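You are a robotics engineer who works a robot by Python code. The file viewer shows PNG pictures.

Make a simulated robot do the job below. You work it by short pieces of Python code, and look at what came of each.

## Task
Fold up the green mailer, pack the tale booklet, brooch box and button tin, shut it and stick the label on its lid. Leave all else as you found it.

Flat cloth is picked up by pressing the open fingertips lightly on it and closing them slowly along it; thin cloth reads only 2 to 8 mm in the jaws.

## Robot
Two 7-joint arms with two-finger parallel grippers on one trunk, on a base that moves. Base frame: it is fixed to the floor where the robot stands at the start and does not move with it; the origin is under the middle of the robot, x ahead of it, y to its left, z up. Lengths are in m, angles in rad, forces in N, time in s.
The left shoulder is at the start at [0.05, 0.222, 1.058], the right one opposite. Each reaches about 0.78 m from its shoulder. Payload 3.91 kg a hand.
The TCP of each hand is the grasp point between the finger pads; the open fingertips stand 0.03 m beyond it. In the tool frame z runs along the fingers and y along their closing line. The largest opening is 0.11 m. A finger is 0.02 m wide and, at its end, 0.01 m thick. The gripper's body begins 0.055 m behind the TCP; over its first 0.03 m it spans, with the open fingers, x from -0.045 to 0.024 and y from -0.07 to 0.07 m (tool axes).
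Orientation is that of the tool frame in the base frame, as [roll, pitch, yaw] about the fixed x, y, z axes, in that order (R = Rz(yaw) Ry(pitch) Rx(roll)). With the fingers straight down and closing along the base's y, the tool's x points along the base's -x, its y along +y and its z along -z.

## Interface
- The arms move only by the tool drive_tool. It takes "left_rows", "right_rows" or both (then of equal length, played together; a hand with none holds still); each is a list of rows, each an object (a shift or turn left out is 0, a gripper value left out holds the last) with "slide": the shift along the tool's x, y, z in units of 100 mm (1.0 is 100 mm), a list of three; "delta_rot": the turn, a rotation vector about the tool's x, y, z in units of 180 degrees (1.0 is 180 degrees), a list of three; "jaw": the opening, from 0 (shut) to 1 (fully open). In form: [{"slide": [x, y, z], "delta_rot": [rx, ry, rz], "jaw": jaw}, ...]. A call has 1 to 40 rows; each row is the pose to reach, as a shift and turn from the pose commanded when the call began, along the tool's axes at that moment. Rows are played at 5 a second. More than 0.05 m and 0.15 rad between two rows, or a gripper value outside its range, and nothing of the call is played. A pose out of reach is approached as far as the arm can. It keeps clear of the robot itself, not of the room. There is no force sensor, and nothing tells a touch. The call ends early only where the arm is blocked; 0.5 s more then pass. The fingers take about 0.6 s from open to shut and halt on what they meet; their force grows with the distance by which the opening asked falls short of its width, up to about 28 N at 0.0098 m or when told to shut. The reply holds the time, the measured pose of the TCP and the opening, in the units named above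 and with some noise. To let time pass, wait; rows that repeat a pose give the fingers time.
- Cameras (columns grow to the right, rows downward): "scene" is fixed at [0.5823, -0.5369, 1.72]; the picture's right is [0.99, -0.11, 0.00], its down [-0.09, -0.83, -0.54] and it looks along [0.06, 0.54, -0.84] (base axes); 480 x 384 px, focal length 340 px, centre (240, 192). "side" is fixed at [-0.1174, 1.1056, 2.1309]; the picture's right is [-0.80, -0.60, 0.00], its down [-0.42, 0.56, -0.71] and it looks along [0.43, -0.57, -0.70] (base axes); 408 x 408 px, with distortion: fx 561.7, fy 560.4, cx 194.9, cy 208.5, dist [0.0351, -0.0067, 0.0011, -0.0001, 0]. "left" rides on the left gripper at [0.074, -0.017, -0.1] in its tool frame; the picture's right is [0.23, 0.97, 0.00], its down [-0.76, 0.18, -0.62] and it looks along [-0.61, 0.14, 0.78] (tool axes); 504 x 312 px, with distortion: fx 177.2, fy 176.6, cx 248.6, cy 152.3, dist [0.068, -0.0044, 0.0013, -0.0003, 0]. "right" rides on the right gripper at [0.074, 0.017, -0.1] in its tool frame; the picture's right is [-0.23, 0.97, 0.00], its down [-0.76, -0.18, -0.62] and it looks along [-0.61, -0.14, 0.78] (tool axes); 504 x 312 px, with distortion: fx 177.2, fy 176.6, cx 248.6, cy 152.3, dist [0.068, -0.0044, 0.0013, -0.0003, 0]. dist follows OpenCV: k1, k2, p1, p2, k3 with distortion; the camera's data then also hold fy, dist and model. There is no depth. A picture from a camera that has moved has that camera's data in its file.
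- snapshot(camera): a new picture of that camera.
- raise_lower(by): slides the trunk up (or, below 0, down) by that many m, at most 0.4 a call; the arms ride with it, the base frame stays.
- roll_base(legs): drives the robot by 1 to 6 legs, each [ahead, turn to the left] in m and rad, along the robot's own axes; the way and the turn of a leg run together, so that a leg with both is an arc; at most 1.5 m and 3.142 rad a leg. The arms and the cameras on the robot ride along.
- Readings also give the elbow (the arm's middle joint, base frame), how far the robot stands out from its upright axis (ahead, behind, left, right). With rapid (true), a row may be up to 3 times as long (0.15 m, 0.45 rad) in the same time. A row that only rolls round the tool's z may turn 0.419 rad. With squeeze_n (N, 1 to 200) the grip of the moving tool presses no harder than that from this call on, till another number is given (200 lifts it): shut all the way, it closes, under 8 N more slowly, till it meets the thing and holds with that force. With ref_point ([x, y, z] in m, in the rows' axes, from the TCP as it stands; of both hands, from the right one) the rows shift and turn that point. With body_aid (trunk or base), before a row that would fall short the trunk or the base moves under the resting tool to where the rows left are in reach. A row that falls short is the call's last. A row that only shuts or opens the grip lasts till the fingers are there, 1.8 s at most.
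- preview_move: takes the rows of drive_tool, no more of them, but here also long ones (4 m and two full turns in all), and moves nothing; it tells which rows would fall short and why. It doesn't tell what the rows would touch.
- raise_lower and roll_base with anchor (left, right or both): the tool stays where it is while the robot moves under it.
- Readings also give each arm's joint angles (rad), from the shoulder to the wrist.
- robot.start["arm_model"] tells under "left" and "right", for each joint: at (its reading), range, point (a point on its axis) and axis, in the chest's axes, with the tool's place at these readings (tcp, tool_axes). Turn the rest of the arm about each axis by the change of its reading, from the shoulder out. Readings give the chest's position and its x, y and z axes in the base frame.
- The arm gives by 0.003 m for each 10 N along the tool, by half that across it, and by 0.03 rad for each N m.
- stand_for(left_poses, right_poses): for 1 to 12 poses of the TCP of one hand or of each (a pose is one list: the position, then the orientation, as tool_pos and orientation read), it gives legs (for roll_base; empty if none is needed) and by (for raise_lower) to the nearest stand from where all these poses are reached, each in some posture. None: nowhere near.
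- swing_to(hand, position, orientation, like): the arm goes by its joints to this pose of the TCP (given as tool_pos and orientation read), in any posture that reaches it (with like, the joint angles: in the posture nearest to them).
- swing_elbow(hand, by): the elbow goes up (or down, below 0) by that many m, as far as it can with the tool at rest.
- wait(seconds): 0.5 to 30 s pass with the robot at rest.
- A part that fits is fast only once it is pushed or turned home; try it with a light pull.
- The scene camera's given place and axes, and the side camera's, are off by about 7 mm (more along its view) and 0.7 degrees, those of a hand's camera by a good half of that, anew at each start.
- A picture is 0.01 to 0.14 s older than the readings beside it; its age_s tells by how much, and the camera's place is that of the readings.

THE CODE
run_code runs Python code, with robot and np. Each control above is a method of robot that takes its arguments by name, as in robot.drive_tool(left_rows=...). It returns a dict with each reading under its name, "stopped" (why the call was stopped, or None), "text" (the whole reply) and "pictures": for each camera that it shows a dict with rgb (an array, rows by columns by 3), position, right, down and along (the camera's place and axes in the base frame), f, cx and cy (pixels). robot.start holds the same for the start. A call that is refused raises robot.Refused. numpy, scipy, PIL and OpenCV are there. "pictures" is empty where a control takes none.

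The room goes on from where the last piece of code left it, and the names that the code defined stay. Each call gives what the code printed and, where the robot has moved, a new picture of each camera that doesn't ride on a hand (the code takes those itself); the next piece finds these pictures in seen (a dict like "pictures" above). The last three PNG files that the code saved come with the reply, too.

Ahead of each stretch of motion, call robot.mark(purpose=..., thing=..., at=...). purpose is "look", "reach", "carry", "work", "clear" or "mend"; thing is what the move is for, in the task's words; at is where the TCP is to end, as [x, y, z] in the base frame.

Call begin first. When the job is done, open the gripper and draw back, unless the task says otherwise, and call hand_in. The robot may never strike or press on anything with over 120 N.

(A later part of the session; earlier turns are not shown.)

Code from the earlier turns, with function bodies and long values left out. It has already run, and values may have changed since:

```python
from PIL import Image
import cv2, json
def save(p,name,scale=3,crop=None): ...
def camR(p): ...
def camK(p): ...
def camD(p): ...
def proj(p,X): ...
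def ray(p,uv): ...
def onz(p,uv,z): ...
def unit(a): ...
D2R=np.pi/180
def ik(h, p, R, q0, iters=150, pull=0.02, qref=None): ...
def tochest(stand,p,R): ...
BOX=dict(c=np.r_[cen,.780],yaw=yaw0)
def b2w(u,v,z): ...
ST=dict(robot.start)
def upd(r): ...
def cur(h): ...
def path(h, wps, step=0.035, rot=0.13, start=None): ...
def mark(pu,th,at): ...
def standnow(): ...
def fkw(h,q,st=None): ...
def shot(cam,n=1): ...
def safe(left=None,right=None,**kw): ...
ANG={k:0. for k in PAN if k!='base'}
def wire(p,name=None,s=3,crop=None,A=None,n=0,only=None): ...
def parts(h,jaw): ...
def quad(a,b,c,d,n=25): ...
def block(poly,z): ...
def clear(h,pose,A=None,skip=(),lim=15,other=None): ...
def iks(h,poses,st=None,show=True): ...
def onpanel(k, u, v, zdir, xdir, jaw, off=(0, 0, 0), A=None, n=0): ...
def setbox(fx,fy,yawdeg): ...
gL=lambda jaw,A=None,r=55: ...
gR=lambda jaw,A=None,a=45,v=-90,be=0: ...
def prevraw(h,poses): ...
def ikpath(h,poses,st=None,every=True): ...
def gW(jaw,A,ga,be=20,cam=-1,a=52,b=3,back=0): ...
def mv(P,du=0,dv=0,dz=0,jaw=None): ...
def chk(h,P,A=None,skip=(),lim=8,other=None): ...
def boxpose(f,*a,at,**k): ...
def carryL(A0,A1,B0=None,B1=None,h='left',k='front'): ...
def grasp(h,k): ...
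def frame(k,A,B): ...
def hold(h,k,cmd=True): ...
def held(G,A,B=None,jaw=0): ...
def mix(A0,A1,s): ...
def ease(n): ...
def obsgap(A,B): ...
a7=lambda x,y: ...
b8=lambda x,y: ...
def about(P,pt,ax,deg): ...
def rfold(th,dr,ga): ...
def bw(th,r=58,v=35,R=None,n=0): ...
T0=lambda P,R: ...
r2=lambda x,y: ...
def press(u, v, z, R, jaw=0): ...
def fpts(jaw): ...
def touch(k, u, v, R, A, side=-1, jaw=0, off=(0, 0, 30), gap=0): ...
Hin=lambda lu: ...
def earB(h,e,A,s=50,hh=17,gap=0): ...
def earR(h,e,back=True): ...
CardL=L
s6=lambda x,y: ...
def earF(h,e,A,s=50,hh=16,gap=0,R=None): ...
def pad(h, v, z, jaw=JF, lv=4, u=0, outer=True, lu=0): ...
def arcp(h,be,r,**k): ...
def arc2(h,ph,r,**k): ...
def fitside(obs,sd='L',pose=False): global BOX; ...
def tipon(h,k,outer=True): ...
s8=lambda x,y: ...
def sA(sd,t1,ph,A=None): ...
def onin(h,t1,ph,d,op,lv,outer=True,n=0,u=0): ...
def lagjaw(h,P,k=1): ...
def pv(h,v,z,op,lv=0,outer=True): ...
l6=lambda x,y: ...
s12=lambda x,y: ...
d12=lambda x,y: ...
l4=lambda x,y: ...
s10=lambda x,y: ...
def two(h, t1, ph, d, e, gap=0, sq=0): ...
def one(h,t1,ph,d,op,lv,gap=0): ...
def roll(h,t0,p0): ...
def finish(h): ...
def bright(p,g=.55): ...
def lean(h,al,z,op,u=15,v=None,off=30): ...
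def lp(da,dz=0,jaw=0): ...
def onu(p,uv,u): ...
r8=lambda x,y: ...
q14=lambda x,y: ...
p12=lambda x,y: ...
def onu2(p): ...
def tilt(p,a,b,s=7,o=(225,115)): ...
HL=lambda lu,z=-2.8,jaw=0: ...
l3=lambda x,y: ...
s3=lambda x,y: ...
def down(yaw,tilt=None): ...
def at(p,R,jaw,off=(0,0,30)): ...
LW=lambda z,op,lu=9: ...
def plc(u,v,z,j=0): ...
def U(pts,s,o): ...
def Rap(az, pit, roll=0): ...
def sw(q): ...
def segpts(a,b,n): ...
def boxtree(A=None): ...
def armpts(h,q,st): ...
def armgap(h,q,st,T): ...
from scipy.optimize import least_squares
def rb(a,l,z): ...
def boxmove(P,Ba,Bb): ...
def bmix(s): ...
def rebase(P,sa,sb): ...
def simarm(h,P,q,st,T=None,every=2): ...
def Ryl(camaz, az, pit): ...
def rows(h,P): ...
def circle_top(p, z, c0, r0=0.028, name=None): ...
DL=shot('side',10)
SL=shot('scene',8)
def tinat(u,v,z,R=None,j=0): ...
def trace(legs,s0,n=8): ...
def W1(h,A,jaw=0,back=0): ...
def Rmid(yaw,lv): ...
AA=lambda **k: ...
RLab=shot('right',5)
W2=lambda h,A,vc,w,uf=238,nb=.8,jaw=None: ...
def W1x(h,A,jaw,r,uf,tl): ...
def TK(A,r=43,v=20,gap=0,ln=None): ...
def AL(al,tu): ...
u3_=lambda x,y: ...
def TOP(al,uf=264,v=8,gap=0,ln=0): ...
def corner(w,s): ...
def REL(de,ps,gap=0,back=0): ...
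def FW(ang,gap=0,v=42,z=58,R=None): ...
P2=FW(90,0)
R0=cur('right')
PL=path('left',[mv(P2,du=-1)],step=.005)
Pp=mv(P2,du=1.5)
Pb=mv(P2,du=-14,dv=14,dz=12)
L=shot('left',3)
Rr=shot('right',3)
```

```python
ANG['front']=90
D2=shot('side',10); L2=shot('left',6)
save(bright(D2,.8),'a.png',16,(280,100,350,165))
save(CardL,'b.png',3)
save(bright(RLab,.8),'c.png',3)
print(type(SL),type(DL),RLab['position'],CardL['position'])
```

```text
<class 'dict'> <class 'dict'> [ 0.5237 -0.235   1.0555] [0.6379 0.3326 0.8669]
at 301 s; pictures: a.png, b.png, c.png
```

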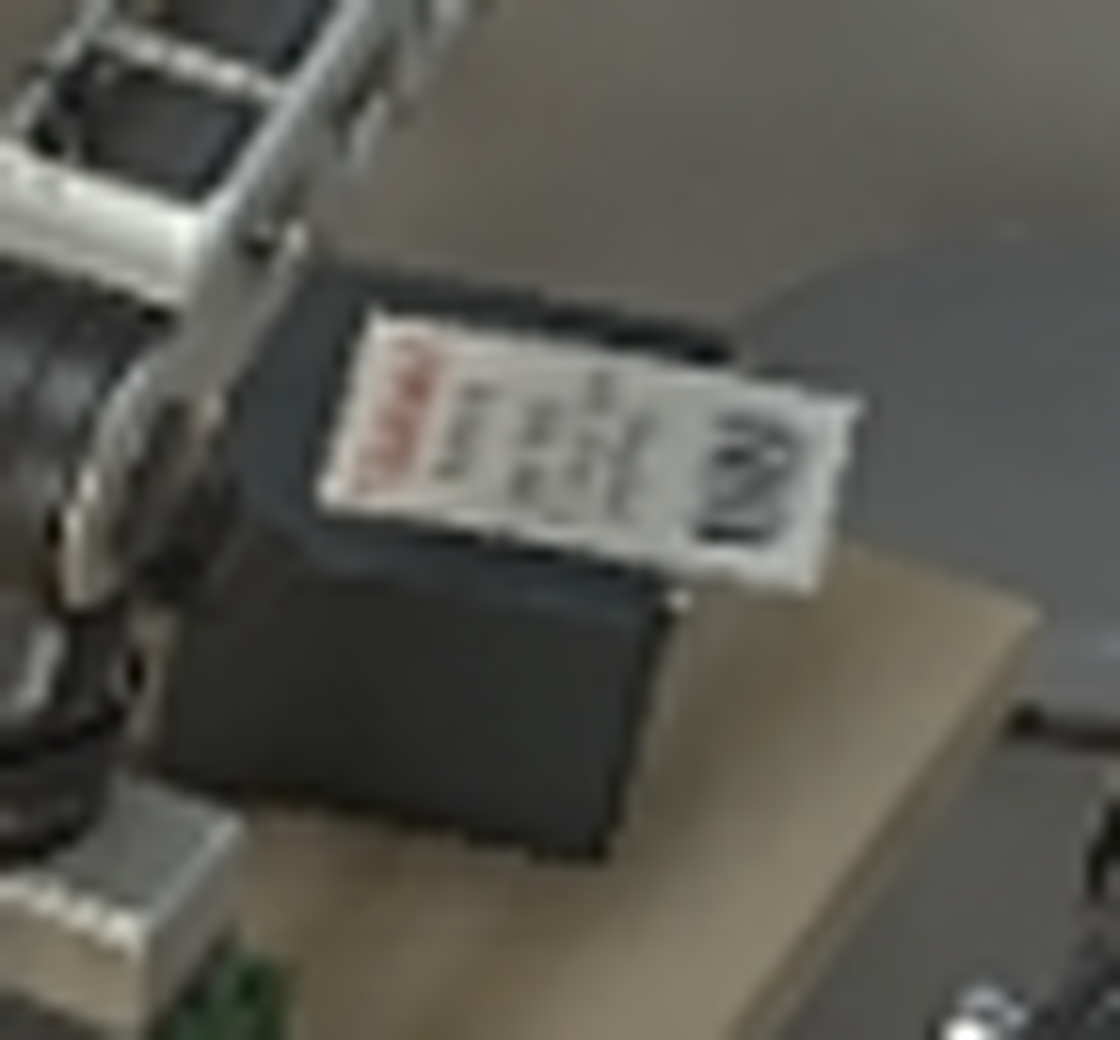

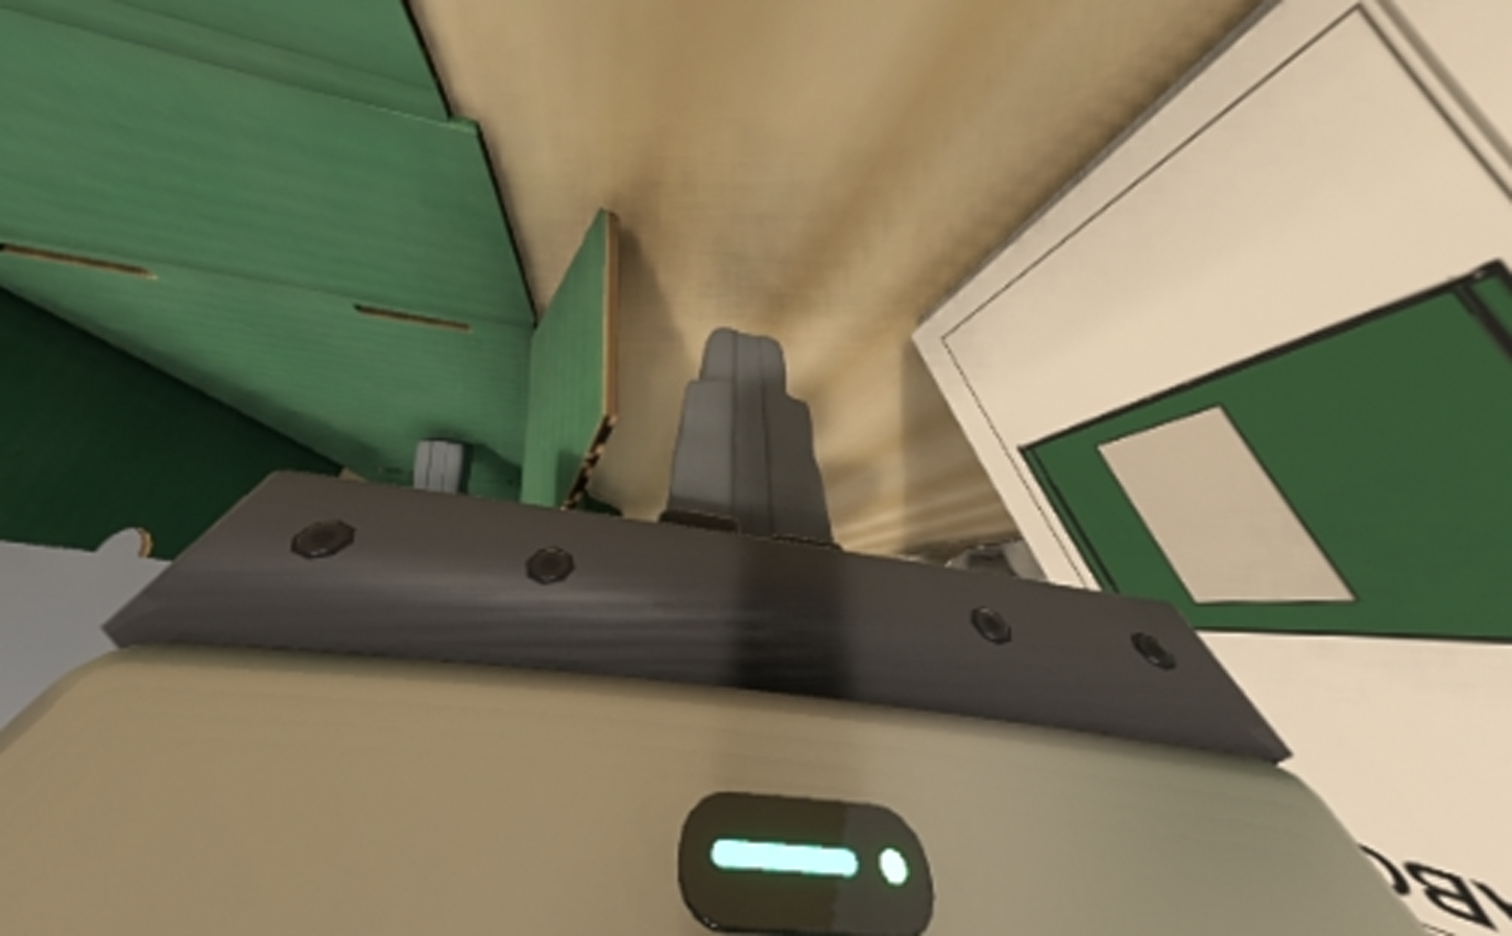

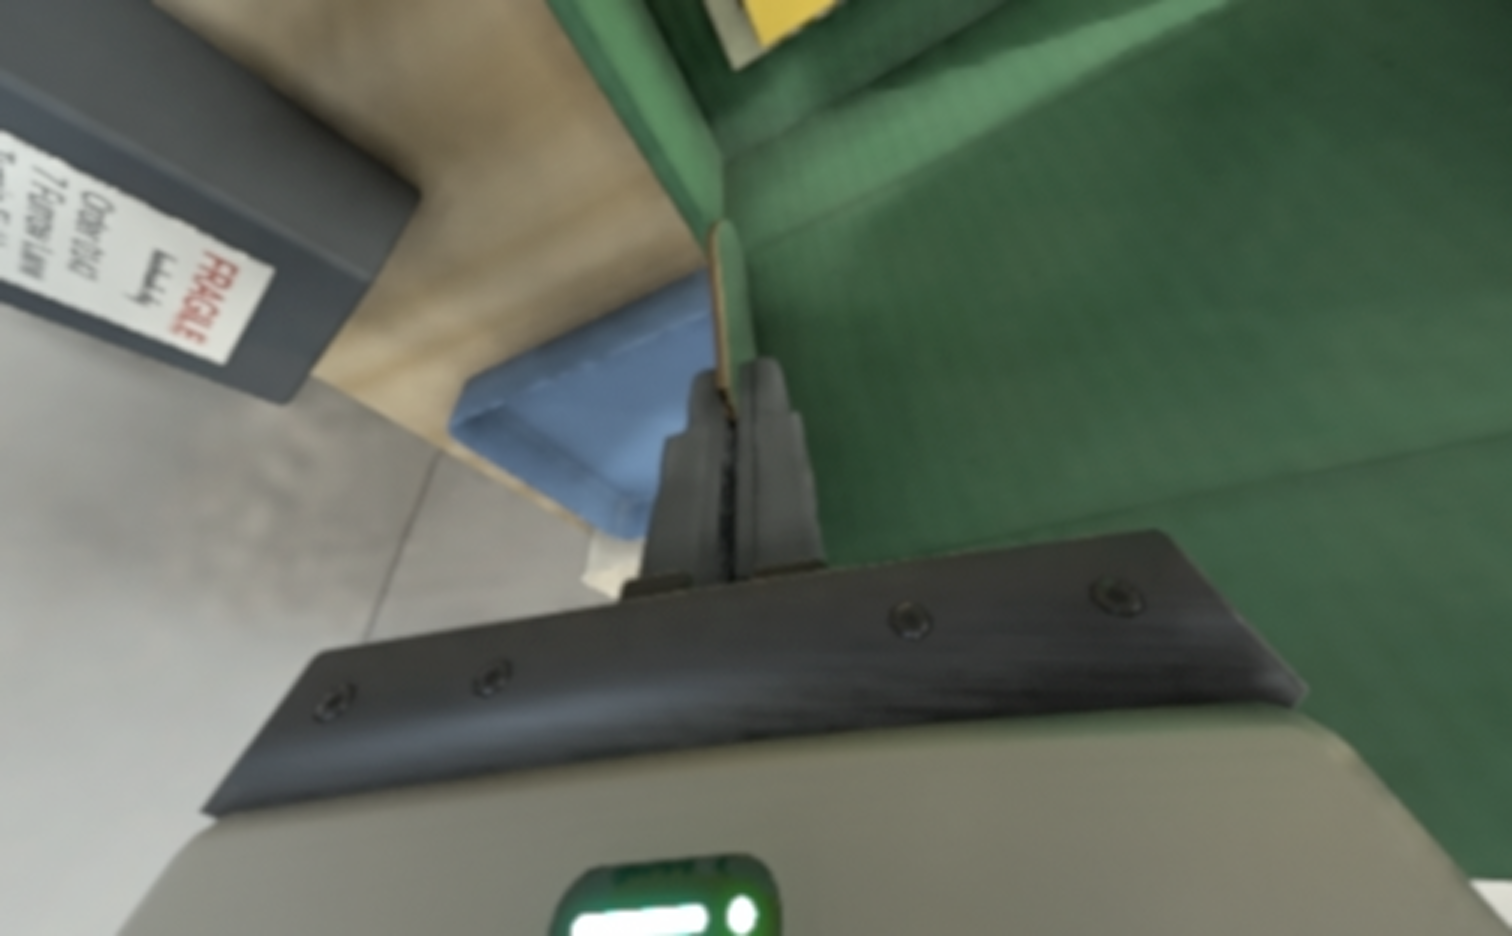

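```python
def rect(p,o,ex,ey,xr,yr,res):
    xs=np.arange(xr[0],xr[1],res); ys=np.arange(yr[1],yr[0],-res); X,Y=np.meshgrid(xs,ys)
    W=o+X[...,None]*ex+Y[...,None]*ey
    cc=(W-p['position'])@camR(p).T; x=cc[...,0]/cc[...,2]; y=cc[...,1]/cc[...,2]
    k=camD(p); r2=x*x+y*y; f=1+k[0]*r2+k[1]*r2*r2
    xd=x*f+2*k[2]*x*y+k[3]*(r2+2*x*x); yd=y*f+k[2]*(r2+2*y*y)+2*k[3]*x*y
    K=camK(p); u=K[0,0]*xd+K[0,2]; w=K[1,1]*yd+K[1,2]; u[(cc[...,2]<=0)|(r2>6)]=-9
    return cv2.remap(p['rgb'],u.astype('f4'),w.astype('f4'),cv2.INTER_CUBIC)
c0=np.array([.72,.223,.78]); ey=unit(np.array([.868,.235,1.043])-c0); ex=unit(np.cross(ey,[0,0,1.])); print(ex,ey)
Image.fromarray(rect(CardL,c0,ex,ey,(-.14,.02),(-.01,.15),.00015)).save('a.png')
Image.fromarray(rect(D2,c0,ex,ey,(-.34,.02),(-.01,.17),.00025)).save('b.png')
Image.fromarray(rect(shot('scene',10),c0,ex,ey,(-.34,.02),(-.01,.17),.00025)).save('c.png')
```

```text
[ 0.0808 -0.9967  0.    ] [0.49   0.0397 0.8708]
at 301 s; pictures: a.png, b.png, c.png
```

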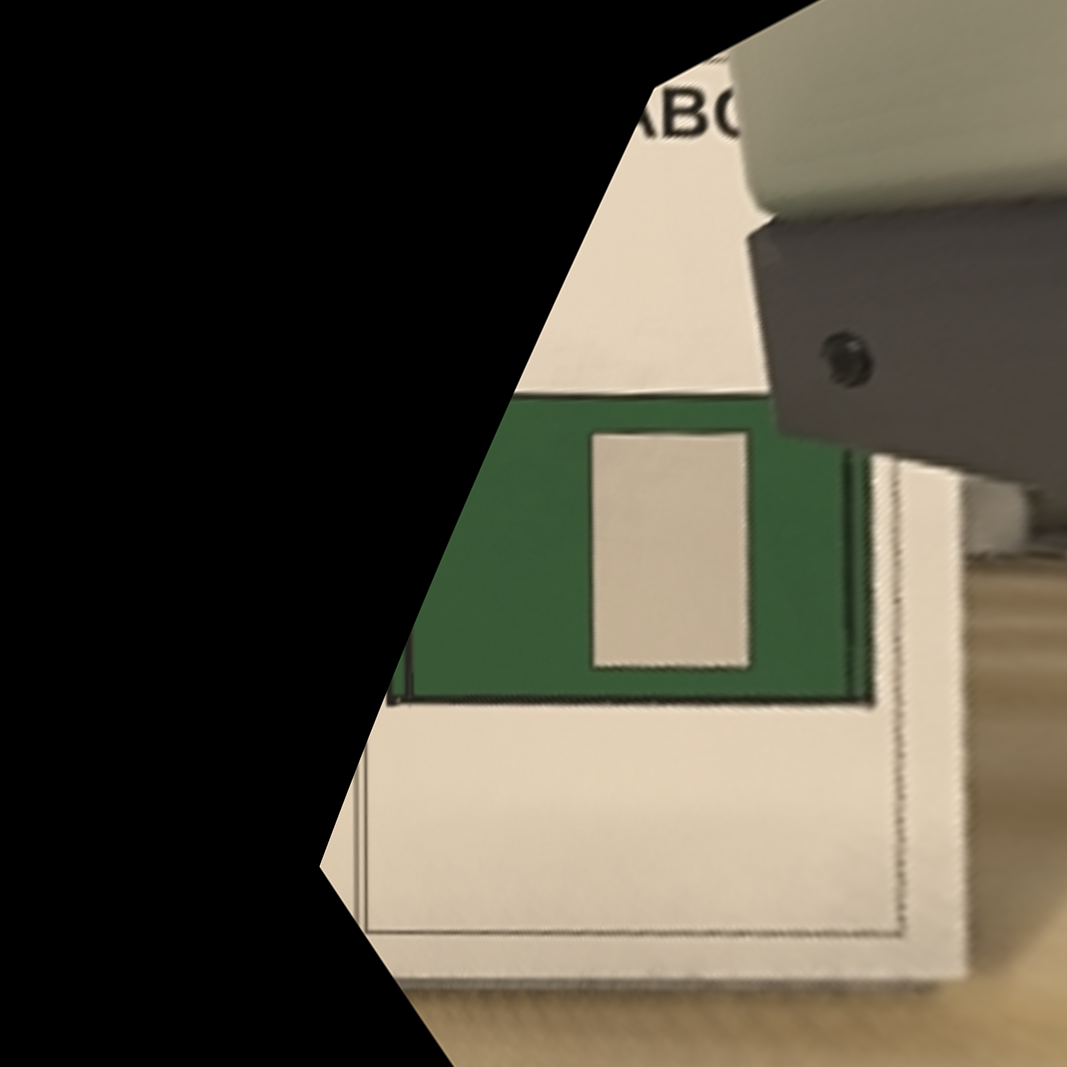

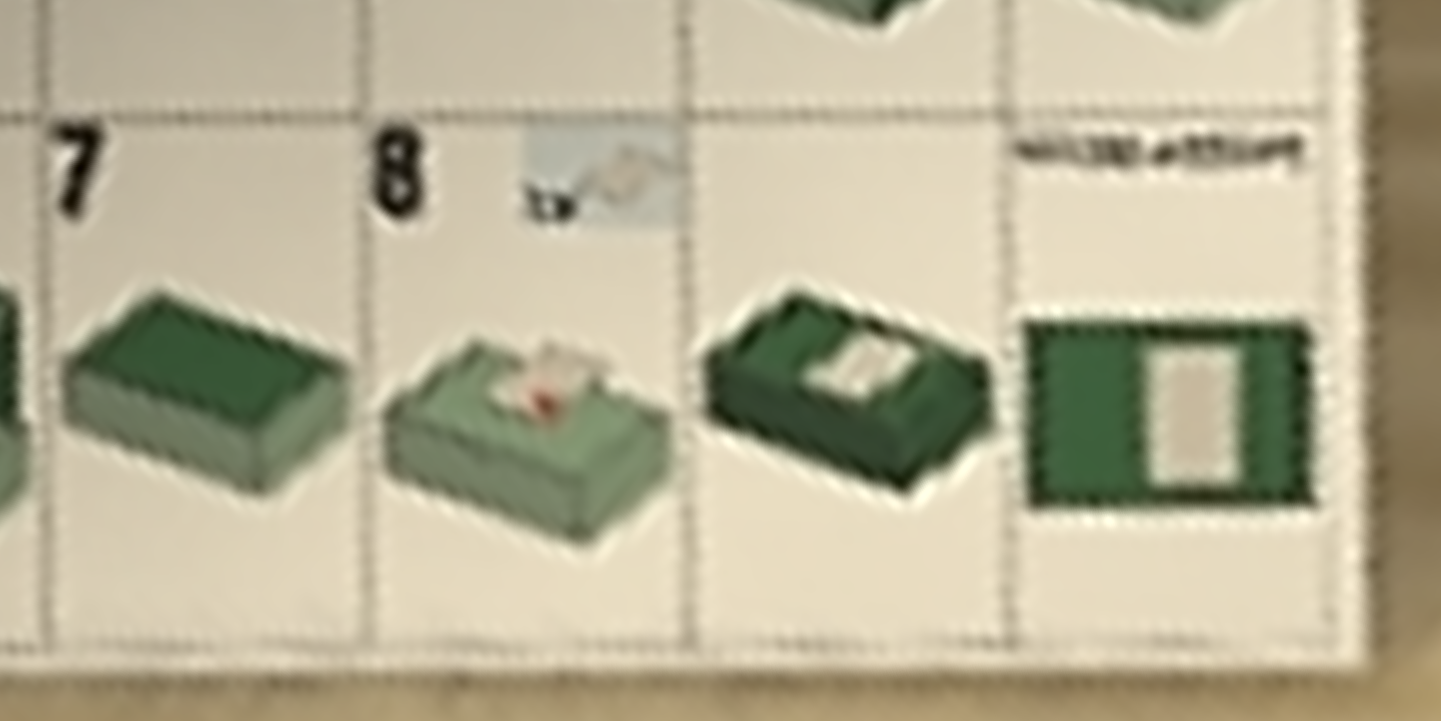

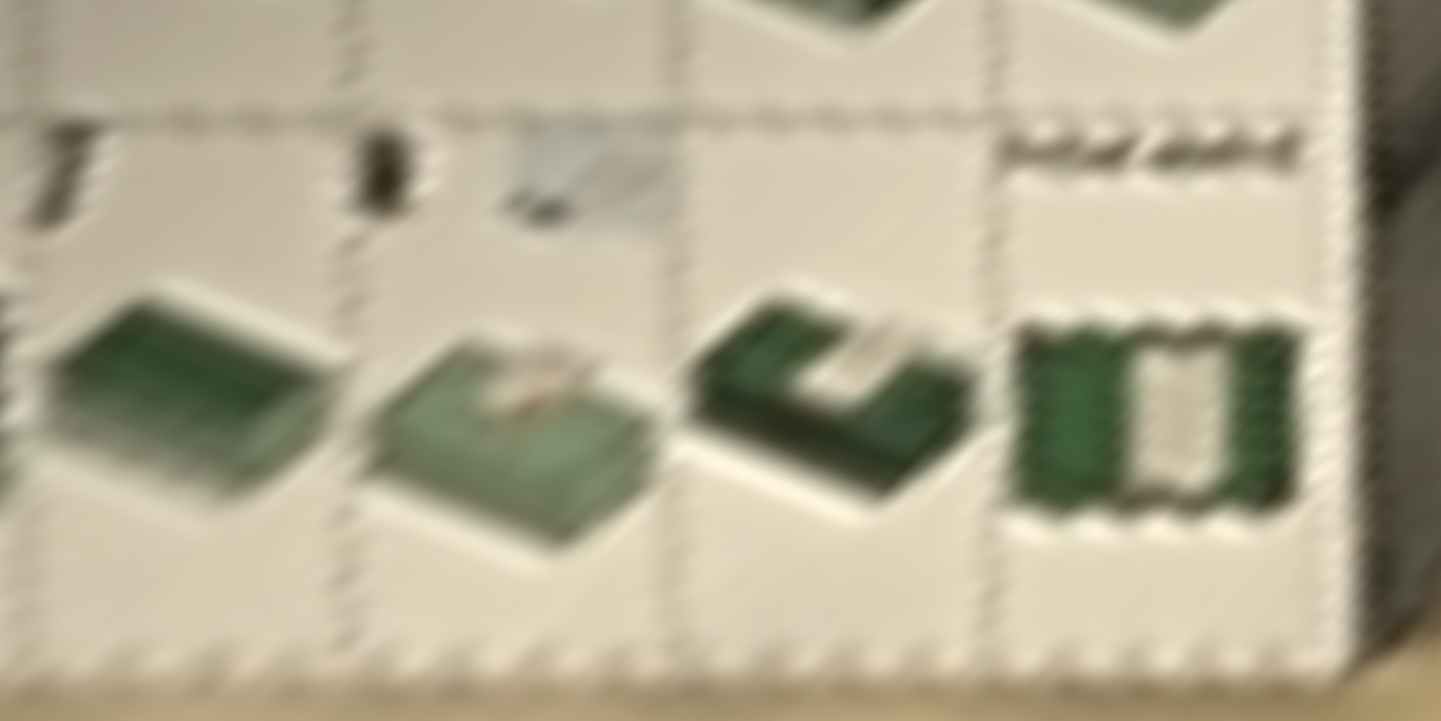

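```python
save(bright(SL,.8),'a.png',10,(150,330,280,384))
save(bright(L2,.7),'b.png',16,(280,75,350,145))
save(bright(DL,.7),'c.png',16,(280,100,350,165))
```

```text
at 301 s; pictures: a.png, b.png, c.png
```

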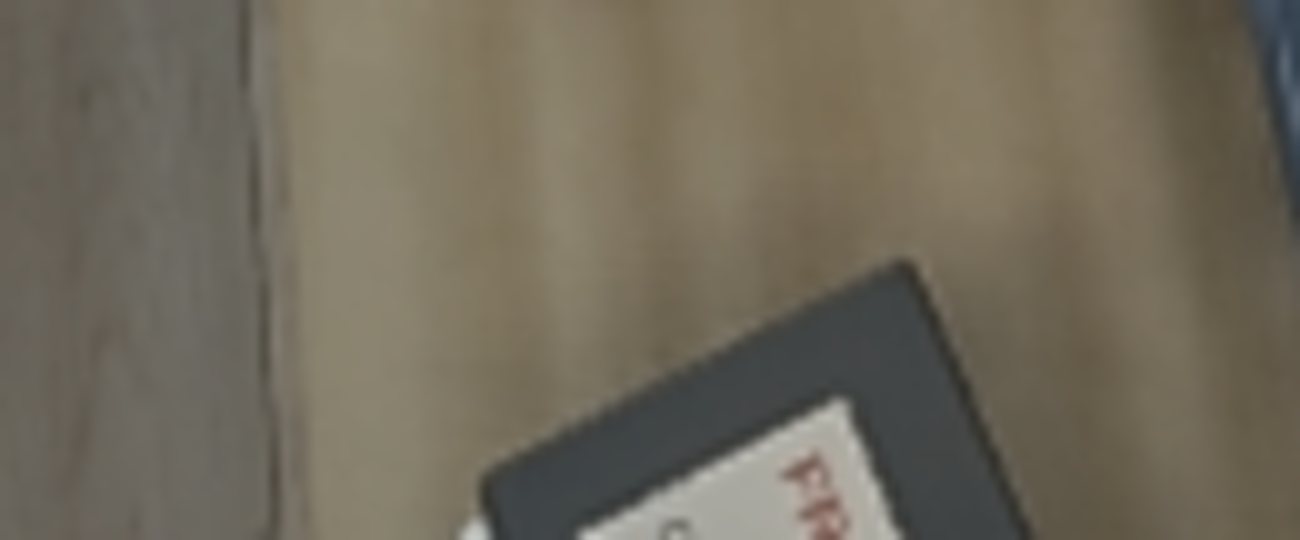

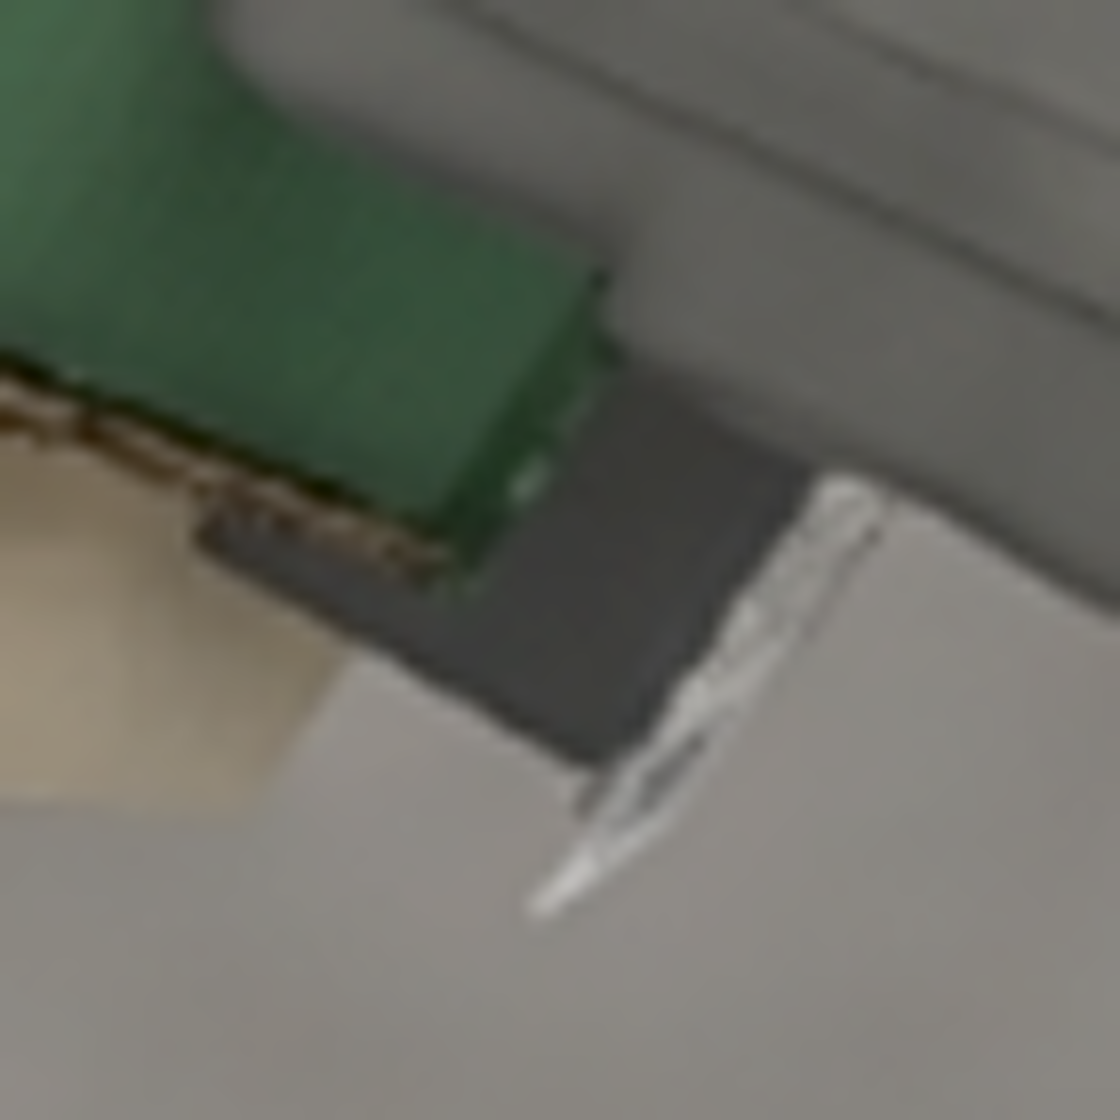

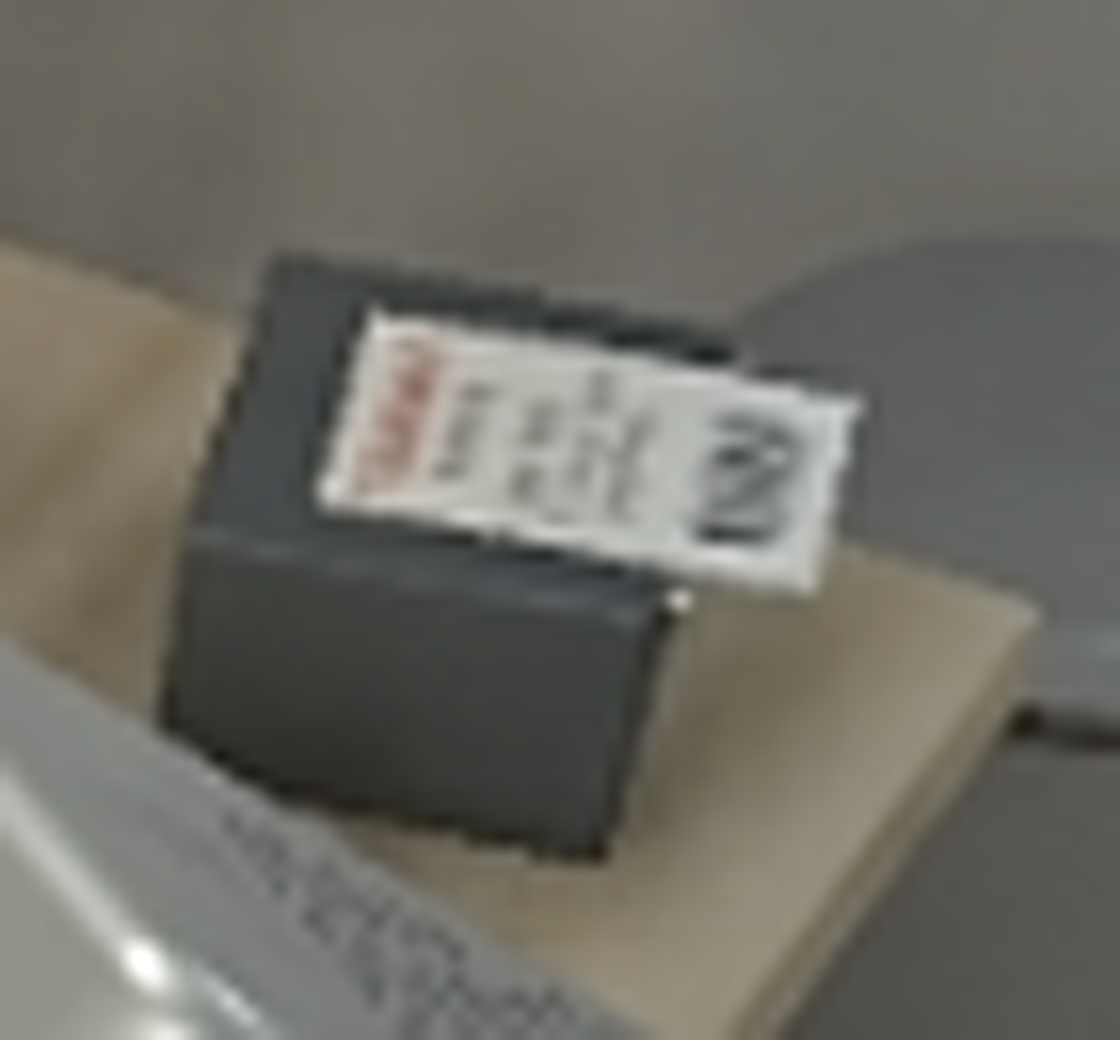

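```python
oD=(280,100); oS=(150,330); oL=(280,75)
def LP(x,a,b,dz=0):  # label frame: origin at its near (free) end's middle, a along it away from the robot, b left
    return np.array([x[0]+a*np.cos(x[3])-b*np.sin(x[3]),x[1]+a*np.sin(x[3])+b*np.cos(x[3]),x[2]+dz])
def lobs(x):
    Ln,W,a0,a1,Wb,dz=x[4:10]; zt=.7798-x[2]
    return [(DL,U((368,315),16,oD),LP(x,Ln,-W/2)),(DL,U((862,402),16,oD),LP(x,0,-W/2)),(DL,U((815,592),16,oD),LP(x,0,W/2)),(DL,U((322,497),16,oD),LP(x,Ln,W/2)),
     (DL,U((272,252),16,oD),LP(x,a1,-Wb/2,dz)),(DL,U((190,535),16,oD),LP(x,a1,Wb/2,dz)),(DL,U((668,618),16,oD),LP(x,a0,Wb/2,dz)),(DL,U((606,862),16,oD),LP(x,a0,Wb/2,zt)),
     (SL,U((846,398),10,oS),LP(x,Ln,W/2)),(SL,U((908,255),10,oS),LP(x,a1,Wb/2,dz)),(SL,U((478,478),10,oS),LP(x,a0,Wb/2,dz)),
     (RLab,U((274,270),3,(0,0)),LP(x,Ln,W/2)),(RLab,U((225,364),3,(0,0)),LP(x,Ln,-W/2)),(RLab,U((370,284),3,(0,0)),LP(x,a1,Wb/2,dz)),(RLab,U((288,407),3,(0,0)),LP(x,a1,-Wb/2,dz)),(RLab,U((422,195),3,(0,0)),LP(x,a1,Wb/2,zt)),
     (L2,U((530,920),16,oL),LP(x,0,W/2)),(L2,U((192,545),16,oL),LP(x,a0,Wb/2,zt))]
s=least_squares(lambda x:np.concatenate([proj(p,X)[0]-uv for p,uv,X in lobs(x)]),[.47,-.52,.865,.3,.114,.076,.03,.14,.11,-.002])
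XL=s.x; print(XL.round(4),XL[3]/D2R); print(s.fun.reshape(-1,2).round(1))
```

```text
[ 0.4866 -0.5306  0.8543  0.3363  0.1127  0.0752  0.0321  0.1395  0.113  -0.0009] 19.2686882248123
[[ 0.7  0. ]
 [-0.2 -0.1]
 [-0.1 -0.1]
 [-0.   0.2]
 [ 0.5  0.1]
 [ 0.  -0.3]
 [-0.6 -0.1]
 [ 0.2  0.3]
 [-0.5  0.1]
 [ 0.4  0.6]
 [ 0.2  1. ]
 [ 0.2 -0. ]
 [ 0.3 -0.3]
 [ 0.5  0. ]
 [-0.5  0. ]
 [ 0.7 -1. ]
 [ 0.6  0.7]
 [ 0.4  0.1]]
at 301 s; pictures: none, as the robot has not moved
```

```python
def RH(az,pit,up=False):  # fingers along az, pitched down, closing line upright
    return Rap(az,pit,-90 if up else 90)
print(RH(0,0).round(2),RH(0,0,True).round(2))
AZ=XL[3]/D2R; BY=BOX['yaw']/D2R
def GL(a,h,pit,jaw,up=False,b=0): return at(LP(XL,a/1000,b/1000,h/1000),RH(AZ,pit,up),jaw)
def GB(u,z,pit,jaw,up=False,v=-19.5,az=0): return at(b2w(u,v,z),RH(BY+az,pit,up),jaw)
def back(d,st=None):
    st=st or standnow(); return (st[0]-d*np.cos(st[2]),st[1]-d*np.sin(st[2]),st[2],st[3])
def sim(h,P,q,st,every=3):
    for i,x in enumerate(P):
        q,e=ik(h,*tochest(st,x[0],x[1]),q,iters=45,pull=0)
        if i%every==0 or i==len(P)-1 or e>.002:
            J=fkw(h,q,st)[2]; X,r=armpts(h,q,st); c=np.array(st[:2])
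            dd=(np.linalg.norm(X[:,:2]-c,axis=1)-r)[len(X)//2:].min()
            print(i,np.round(x[0],3),np.round(q,2),round(e,3),'elb',J[3].round(2),'wr',J[5].round(2),'axis gap %.2f'%dd)
    return q
st1=back(.18); st0=standnow()
up0=mv(cur('right'),dz=70)
for up in(False,True):
    print('up',up)
    A0=rebase(up0,st0,st1)
    q=ik('right',*tochest(st1,A0[0],A0[1]),np.array(ST['right_joint angles']))[0]
    P=path('right',[GL(-40,0,0,.25,up),GL(20,0,0,.25,up),GL(30,54,35,0,up),GL(30,90,35,0,up),GB(-25,140,30,0,up),GB(-36,88,8,0,up)],start=A0)
    sim('right',P,q,st1)
```

```text
[[ 0.  0.  1.]
 [-1. -0.  0.]
 [ 0. -1.  0.]] [[ 0.  0.  1.]
 [ 1. -0.  0.]
 [ 0.  1.  0.]]
up False
0 [ 0.351 -0.221  0.936] [ 1.66  0.25 -1.75  1.9   1.48 -1.39  0.07] 0.0 elb [ 0.35 -0.51  1.17] wr [ 0.33 -0.23  1.12] axis gap 0.29
3 [ 0.37  -0.309  0.914] [ 1.61  0.59 -1.89  2.29  0.86 -1.34  0.2 ] 0.0 elb [ 0.32 -0.61  1.15] wr [ 0.28 -0.33  1.08] axis gap 0.25
6 [ 0.388 -0.398  0.893] [ 1.27  1.05 -1.91  2.43  0.06 -1.19  0.1 ] 0.0 elb [ 0.22 -0.71  1.09] wr [ 0.24 -0.44  1.01] axis gap 0.27
9 [ 0.407 -0.487  0.871] [ 0.83  1.34 -1.75  2.22 -0.88 -0.85  0.53] 0.0 elb [ 0.13 -0.76  1.09] wr [ 0.23 -0.54  0.92] axis gap 0.33
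12 [ 0.445 -0.545  0.854] [ 0.65  1.28 -1.62  1.83 -1.49 -0.93  1.08] 0.0 elb [ 0.13 -0.75  1.07] wr [ 0.27 -0.61  0.85] axis gap 0.40
15 [ 0.483 -0.532  0.885] [ 0.79  1.35 -1.49  1.97 -0.94 -0.53  0.66] 0.0 elb [ 0.13 -0.76  1.09] wr [ 0.31 -0.59  0.93] axis gap 0.42
18 [ 0.492 -0.529  0.936] [ 1.28  1.41 -1.64  2.09  0.55 -0.52 -0.57] 0.0 elb [ 0.14 -0.76  1.13] wr [ 0.34 -0.58  1.04] axis gap 0.43
21 [ 0.498 -0.451  0.955] [ 1.23  1.18 -1.52  2.17  0.4  -0.86 -0.35] 0.0 elb [ 0.19 -0.73  1.11] wr [ 0.35 -0.49  1.06] axis gap 0.38
24 [ 0.507 -0.347  0.946] [ 1.17  0.78 -1.48  2.09  0.24 -1.23 -0.19] 0.0 elb [ 0.27 -0.65  1.06] wr [ 0.35 -0.38  1.05] axis gap 0.33
27 [ 0.516 -0.243  0.938] [ 1.14  0.37 -1.48  1.83  0.14 -1.44 -0.11] 0.0 elb [ 0.32 -0.55  1.03] wr [ 0.35 -0.26  1.03] axis gap 0.32
30 [ 0.509 -0.208  0.893] [ 0.99  0.23 -1.61  1.65 -0.33 -1.43  0.08] 0.0 elb [ 0.3  -0.51  0.99] wr [ 0.33 -0.22  0.94] axis gap 0.29
31 [ 0.504 -0.208  0.872] [ 0.9   0.21 -1.64  1.56 -0.55 -1.41  0.17] 0.0 elb [ 0.28 -0.5   0.97] wr [ 0.32 -0.22  0.9 ] axis gap 0.28
up True
0 [ 0.348 -0.207  0.94 ] [ 1.61  0.25 -1.68  1.82  1.59 -1.37  0.07] 0.0 elb [ 0.35 -0.51  1.16] wr [ 0.35 -0.22  1.13] axis gap 0.32
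3 [ 0.358 -0.254  0.928] [ 1.47  0.59 -1.62  2.01  1.49 -1.16  0.21] 0.0 elb [ 0.32 -0.61  1.12] wr [ 0.36 -0.32  1.11] axis gap 0.33
6 [ 0.368 -0.301  0.916] [ 1.27  0.9  -1.52  2.13  1.43 -0.9   0.26] 0.0 elb [ 0.26 -0.68  1.09] wr [ 0.35 -0.41  1.07] axis gap 0.35
9 [ 0.378 -0.348  0.905] [ 1.05  1.16 -1.44  2.16  1.5  -0.55  0.22] 0.0 elb [ 0.19 -0.73  1.08] wr [ 0.34 -0.49  1.03] axis gap 0.37
12 [ 0.387 -0.395  0.893] [ 0.72  1.31 -1.28  2.12  2.01 -0.21 -0.19] 0.0 elb [ 0.14 -0.75  1.08] wr [ 0.31 -0.55  0.98] axis gap 0.39
15 [ 0.397 -0.443  0.882] [-0.26  1.1  -0.27  2.05  2.3  -0.28 -0.49] 0.0 elb [ 0.05 -0.74  1.01] wr [ 0.29 -0.59  0.93] axis gap 0.40
18 [ 0.407 -0.49   0.87 ] [-0.45  0.67  0.09  1.96  2.13 -0.45 -0.32] 0.0 elb [-0.02 -0.67  0.93] wr [ 0.26 -0.61  0.89] axis gap 0.35
21 [ 0.417 -0.537  0.858] [-0.44  0.35  0.28  1.9   2.03 -0.5  -0.14] 0.0 elb [-0.04 -0.59  0.89] wr [ 0.24 -0.62  0.86] axis gap 0.29
24 [ 0.478 -0.534  0.857] [-0.25  0.34  0.18  1.79  1.82 -0.37  0.12] 0.0 elb [ 0.01 -0.58  0.87] wr [ 0.3  -0.6   0.86] axis gap 0.29
27 [ 0.487 -0.53   0.902] [-0.12  0.45  0.2   2.04  0.79 -0.83  1.29] 0.0 elb [ 0.05 -0.61  0.88] wr [ 0.32 -0.59  0.98] axis gap 0.32
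30 [ 0.493 -0.516  0.96 ] [ 0.14  0.56  0.11  2.14  0.69 -1.27  1.57] 0.0 elb [ 0.12 -0.63  0.9 ] wr [ 0.34 -0.57  1.07] axis gap 0.35
33 [ 0.502 -0.413  0.952] [ 0.25  0.33 -0.21  2.16  0.23 -1.32  1.8 ] 0.0 elb [ 0.15 -0.56  0.88] wr [ 0.35 -0.45  1.06] axis gap 0.30
36 [ 0.51  -0.31   0.943] [ 0.32  0.06 -0.47  2.02 -0.19 -1.33  1.96] 0.0 elb [ 0.16 -0.48  0.87] wr [ 0.35 -0.34  1.04] axis gap 0.24
39 [ 0.519 -0.207  0.935] [ 0.44 -0.14 -0.69  1.71 -0.48 -1.32  2.24] 0.0 elb [ 0.19 -0.41  0.89] wr [ 0.36 -0.22  1.03] axis gap 0.21
42 [ 0.504 -0.208  0.872] [ 0.15 -0.14 -0.67  1.56 -1.15 -0.75  2.69] 0.0 elb [ 0.11 -0.42  0.86] wr [ 0.32 -0.22  0.9 ] axis gap 0.15
at 301 s; pictures: none, as the robot has not moved
```

```python
d=ray(D2,U((795,160),3,(0,0)))[0]; print('wall corner',D2['position']+d*(1.2-D2['position'][0])/d[0])
for z in(0,.4,.7): print('disc',z,onz(D2,U((1030,370),3,(0,0)),z).round(2))
Lc=shot('left',3); save(bright(Lc,.7),'a.png',3); Rc=shot('right',3); save(bright(Rc,.8),'b.png',3)
save(bright(D2,.6),'c.png',6,(260,40,408,230))
```

```text
wall corner [ 1.2    -1.2497  0.5989]
disc 0 [[ 0.87 -1.74  0.  ]]
disc 0.4 [[ 0.68 -1.2   0.4 ]]
disc 0.7 [[ 0.55 -0.8   0.7 ]]
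at 301 s; pictures: a.png, b.png, c.png
```

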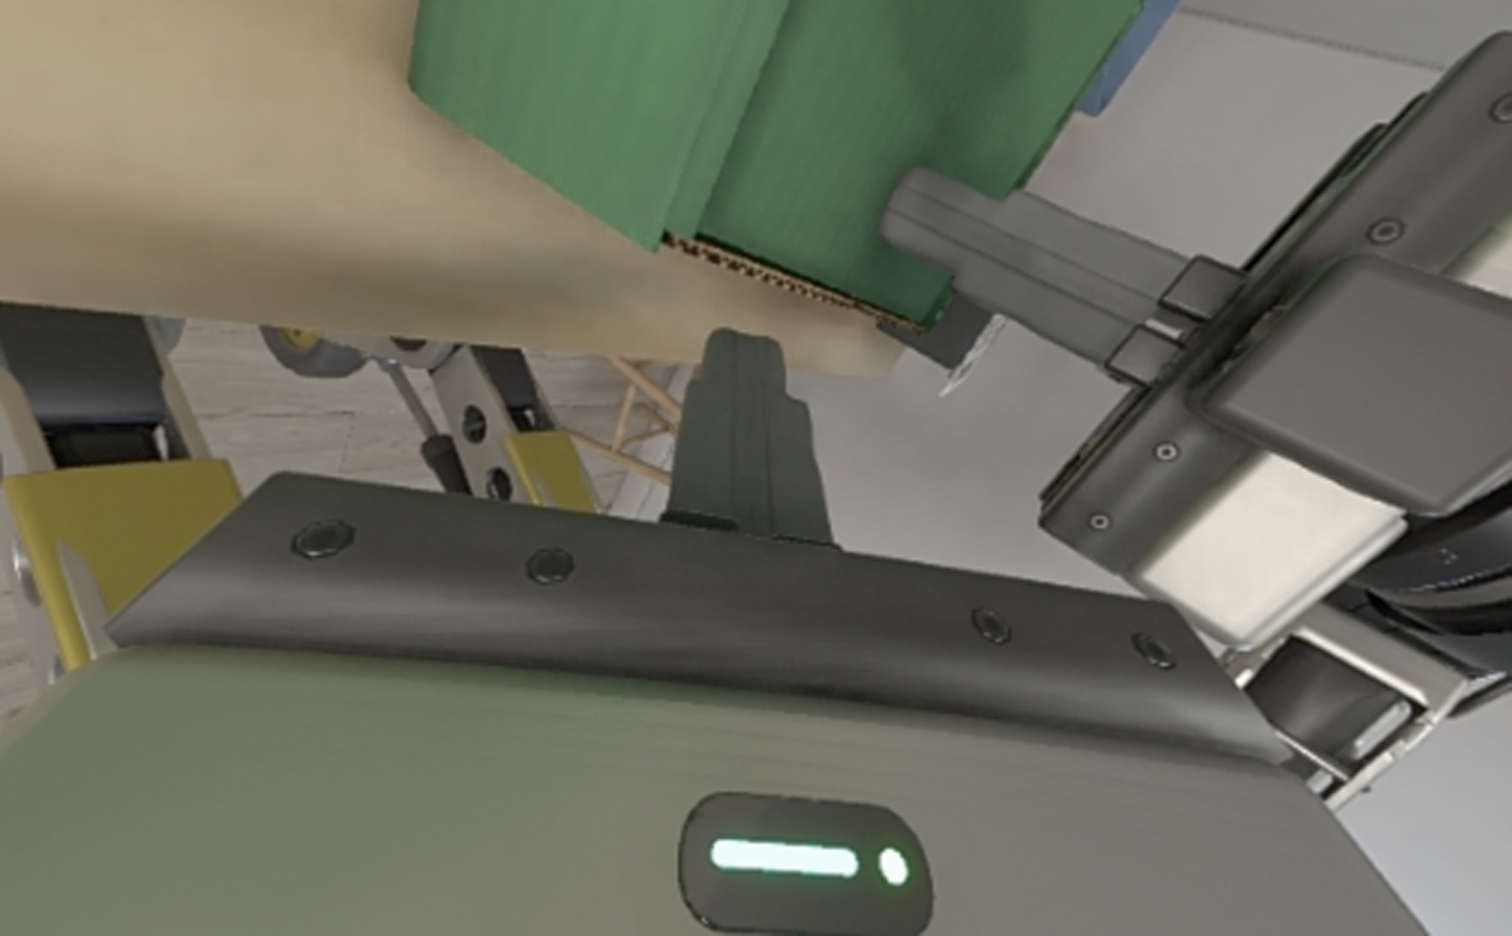

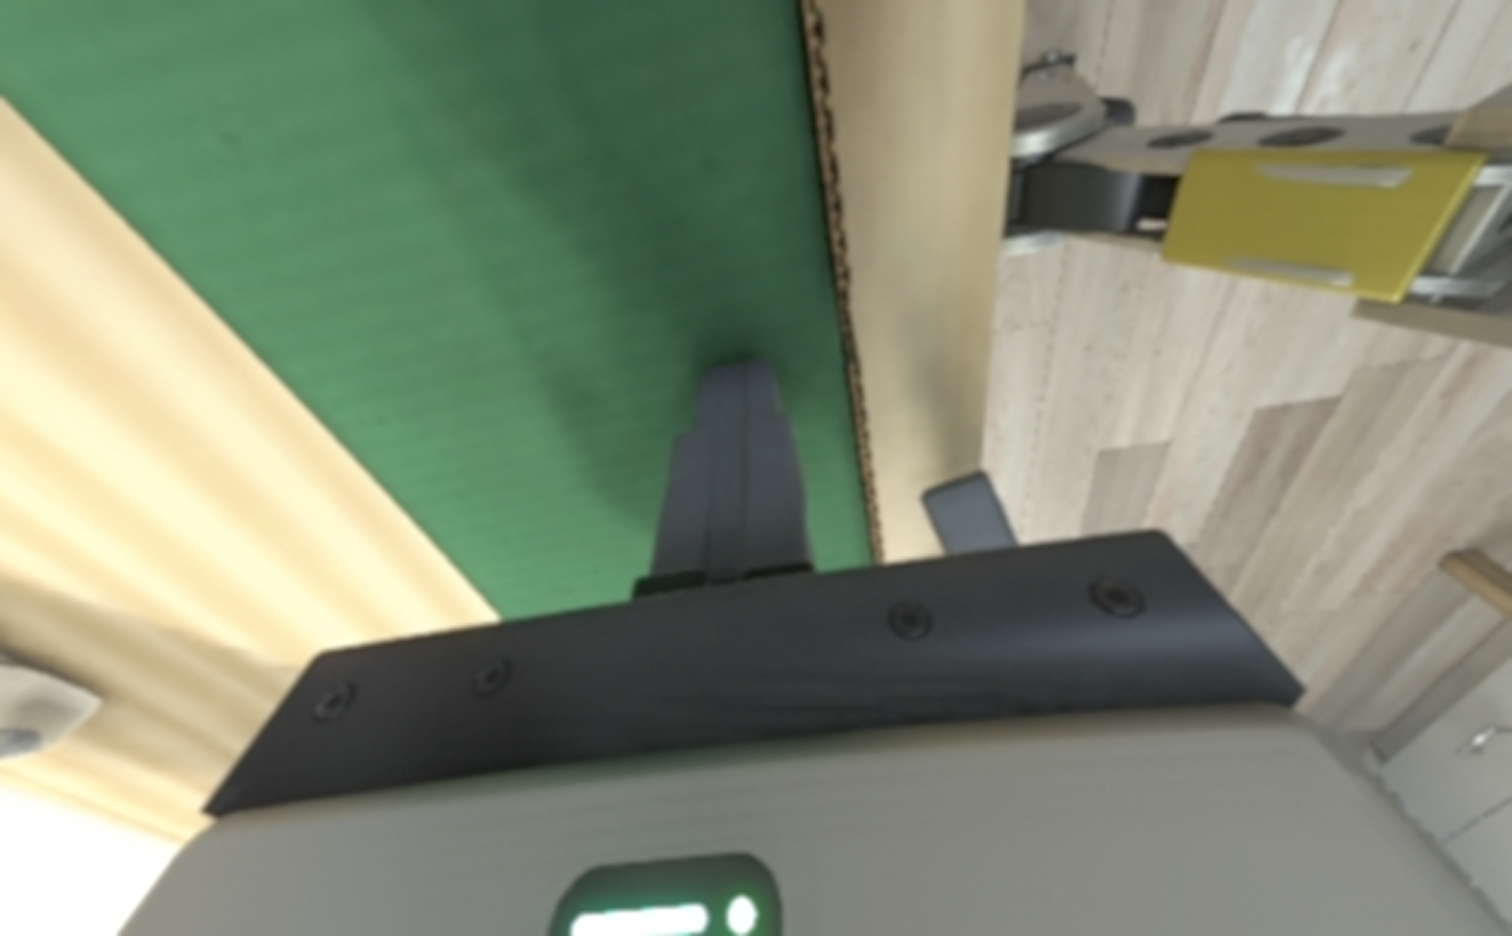

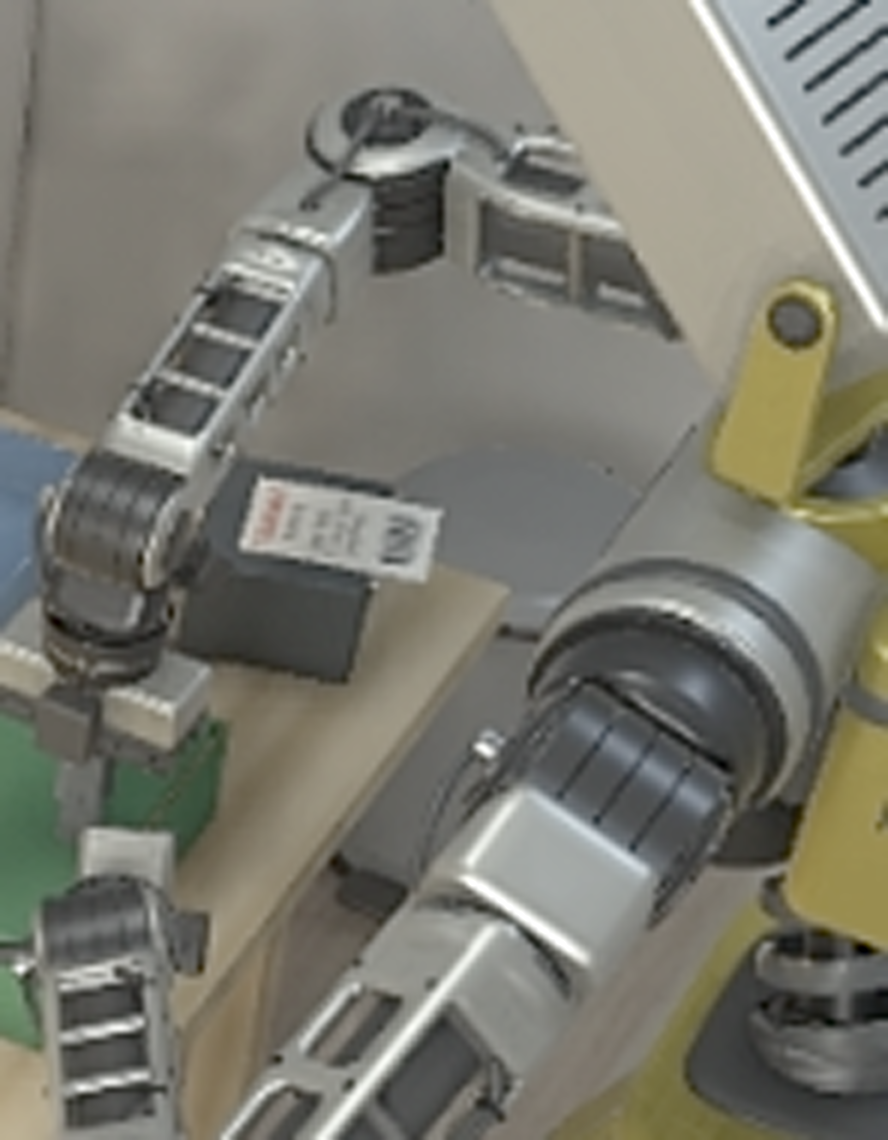

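```python
R0=cur('right'); Pu=mv(R0,dv=-25,dz=60)
mark('clear','mailer lid',Pu[0])
safe(right=[mv(R0,dz=6),mv(R0,dz=14),mv(R0,dz=35,dv=-8),Pu])
L3=shot('left',3); save(bright(L3,.7),'a.png',4,(100,0,400,160))
Rr=shot('right',3); wire(bright(Rr,.7),'b.png',2.5,only=['front','lid'])
```

```text
left box [-107.9   79.    89.5] err [-1.6  0.6  0.7] rot [ 0.  -0.1 -0.2] w 0.0 q [ 0.33  1.2  -0.94  2.36  1.2  -0.58 -1.87]
right box [-43.8 -16.4 152.9] err [-0.3  0.6 -0.8] rot [0.1 0.1 0. ] w 0.0001 q [ 1.63  0.23 -1.72  1.82  1.59 -1.42  0.  ]
t 302.4 base [0.169, -0.2426, 0.068] chest [0.1676, -0.2445, 1.1497]
at 302 s; pictures: scene, side, a.png, b.png
```

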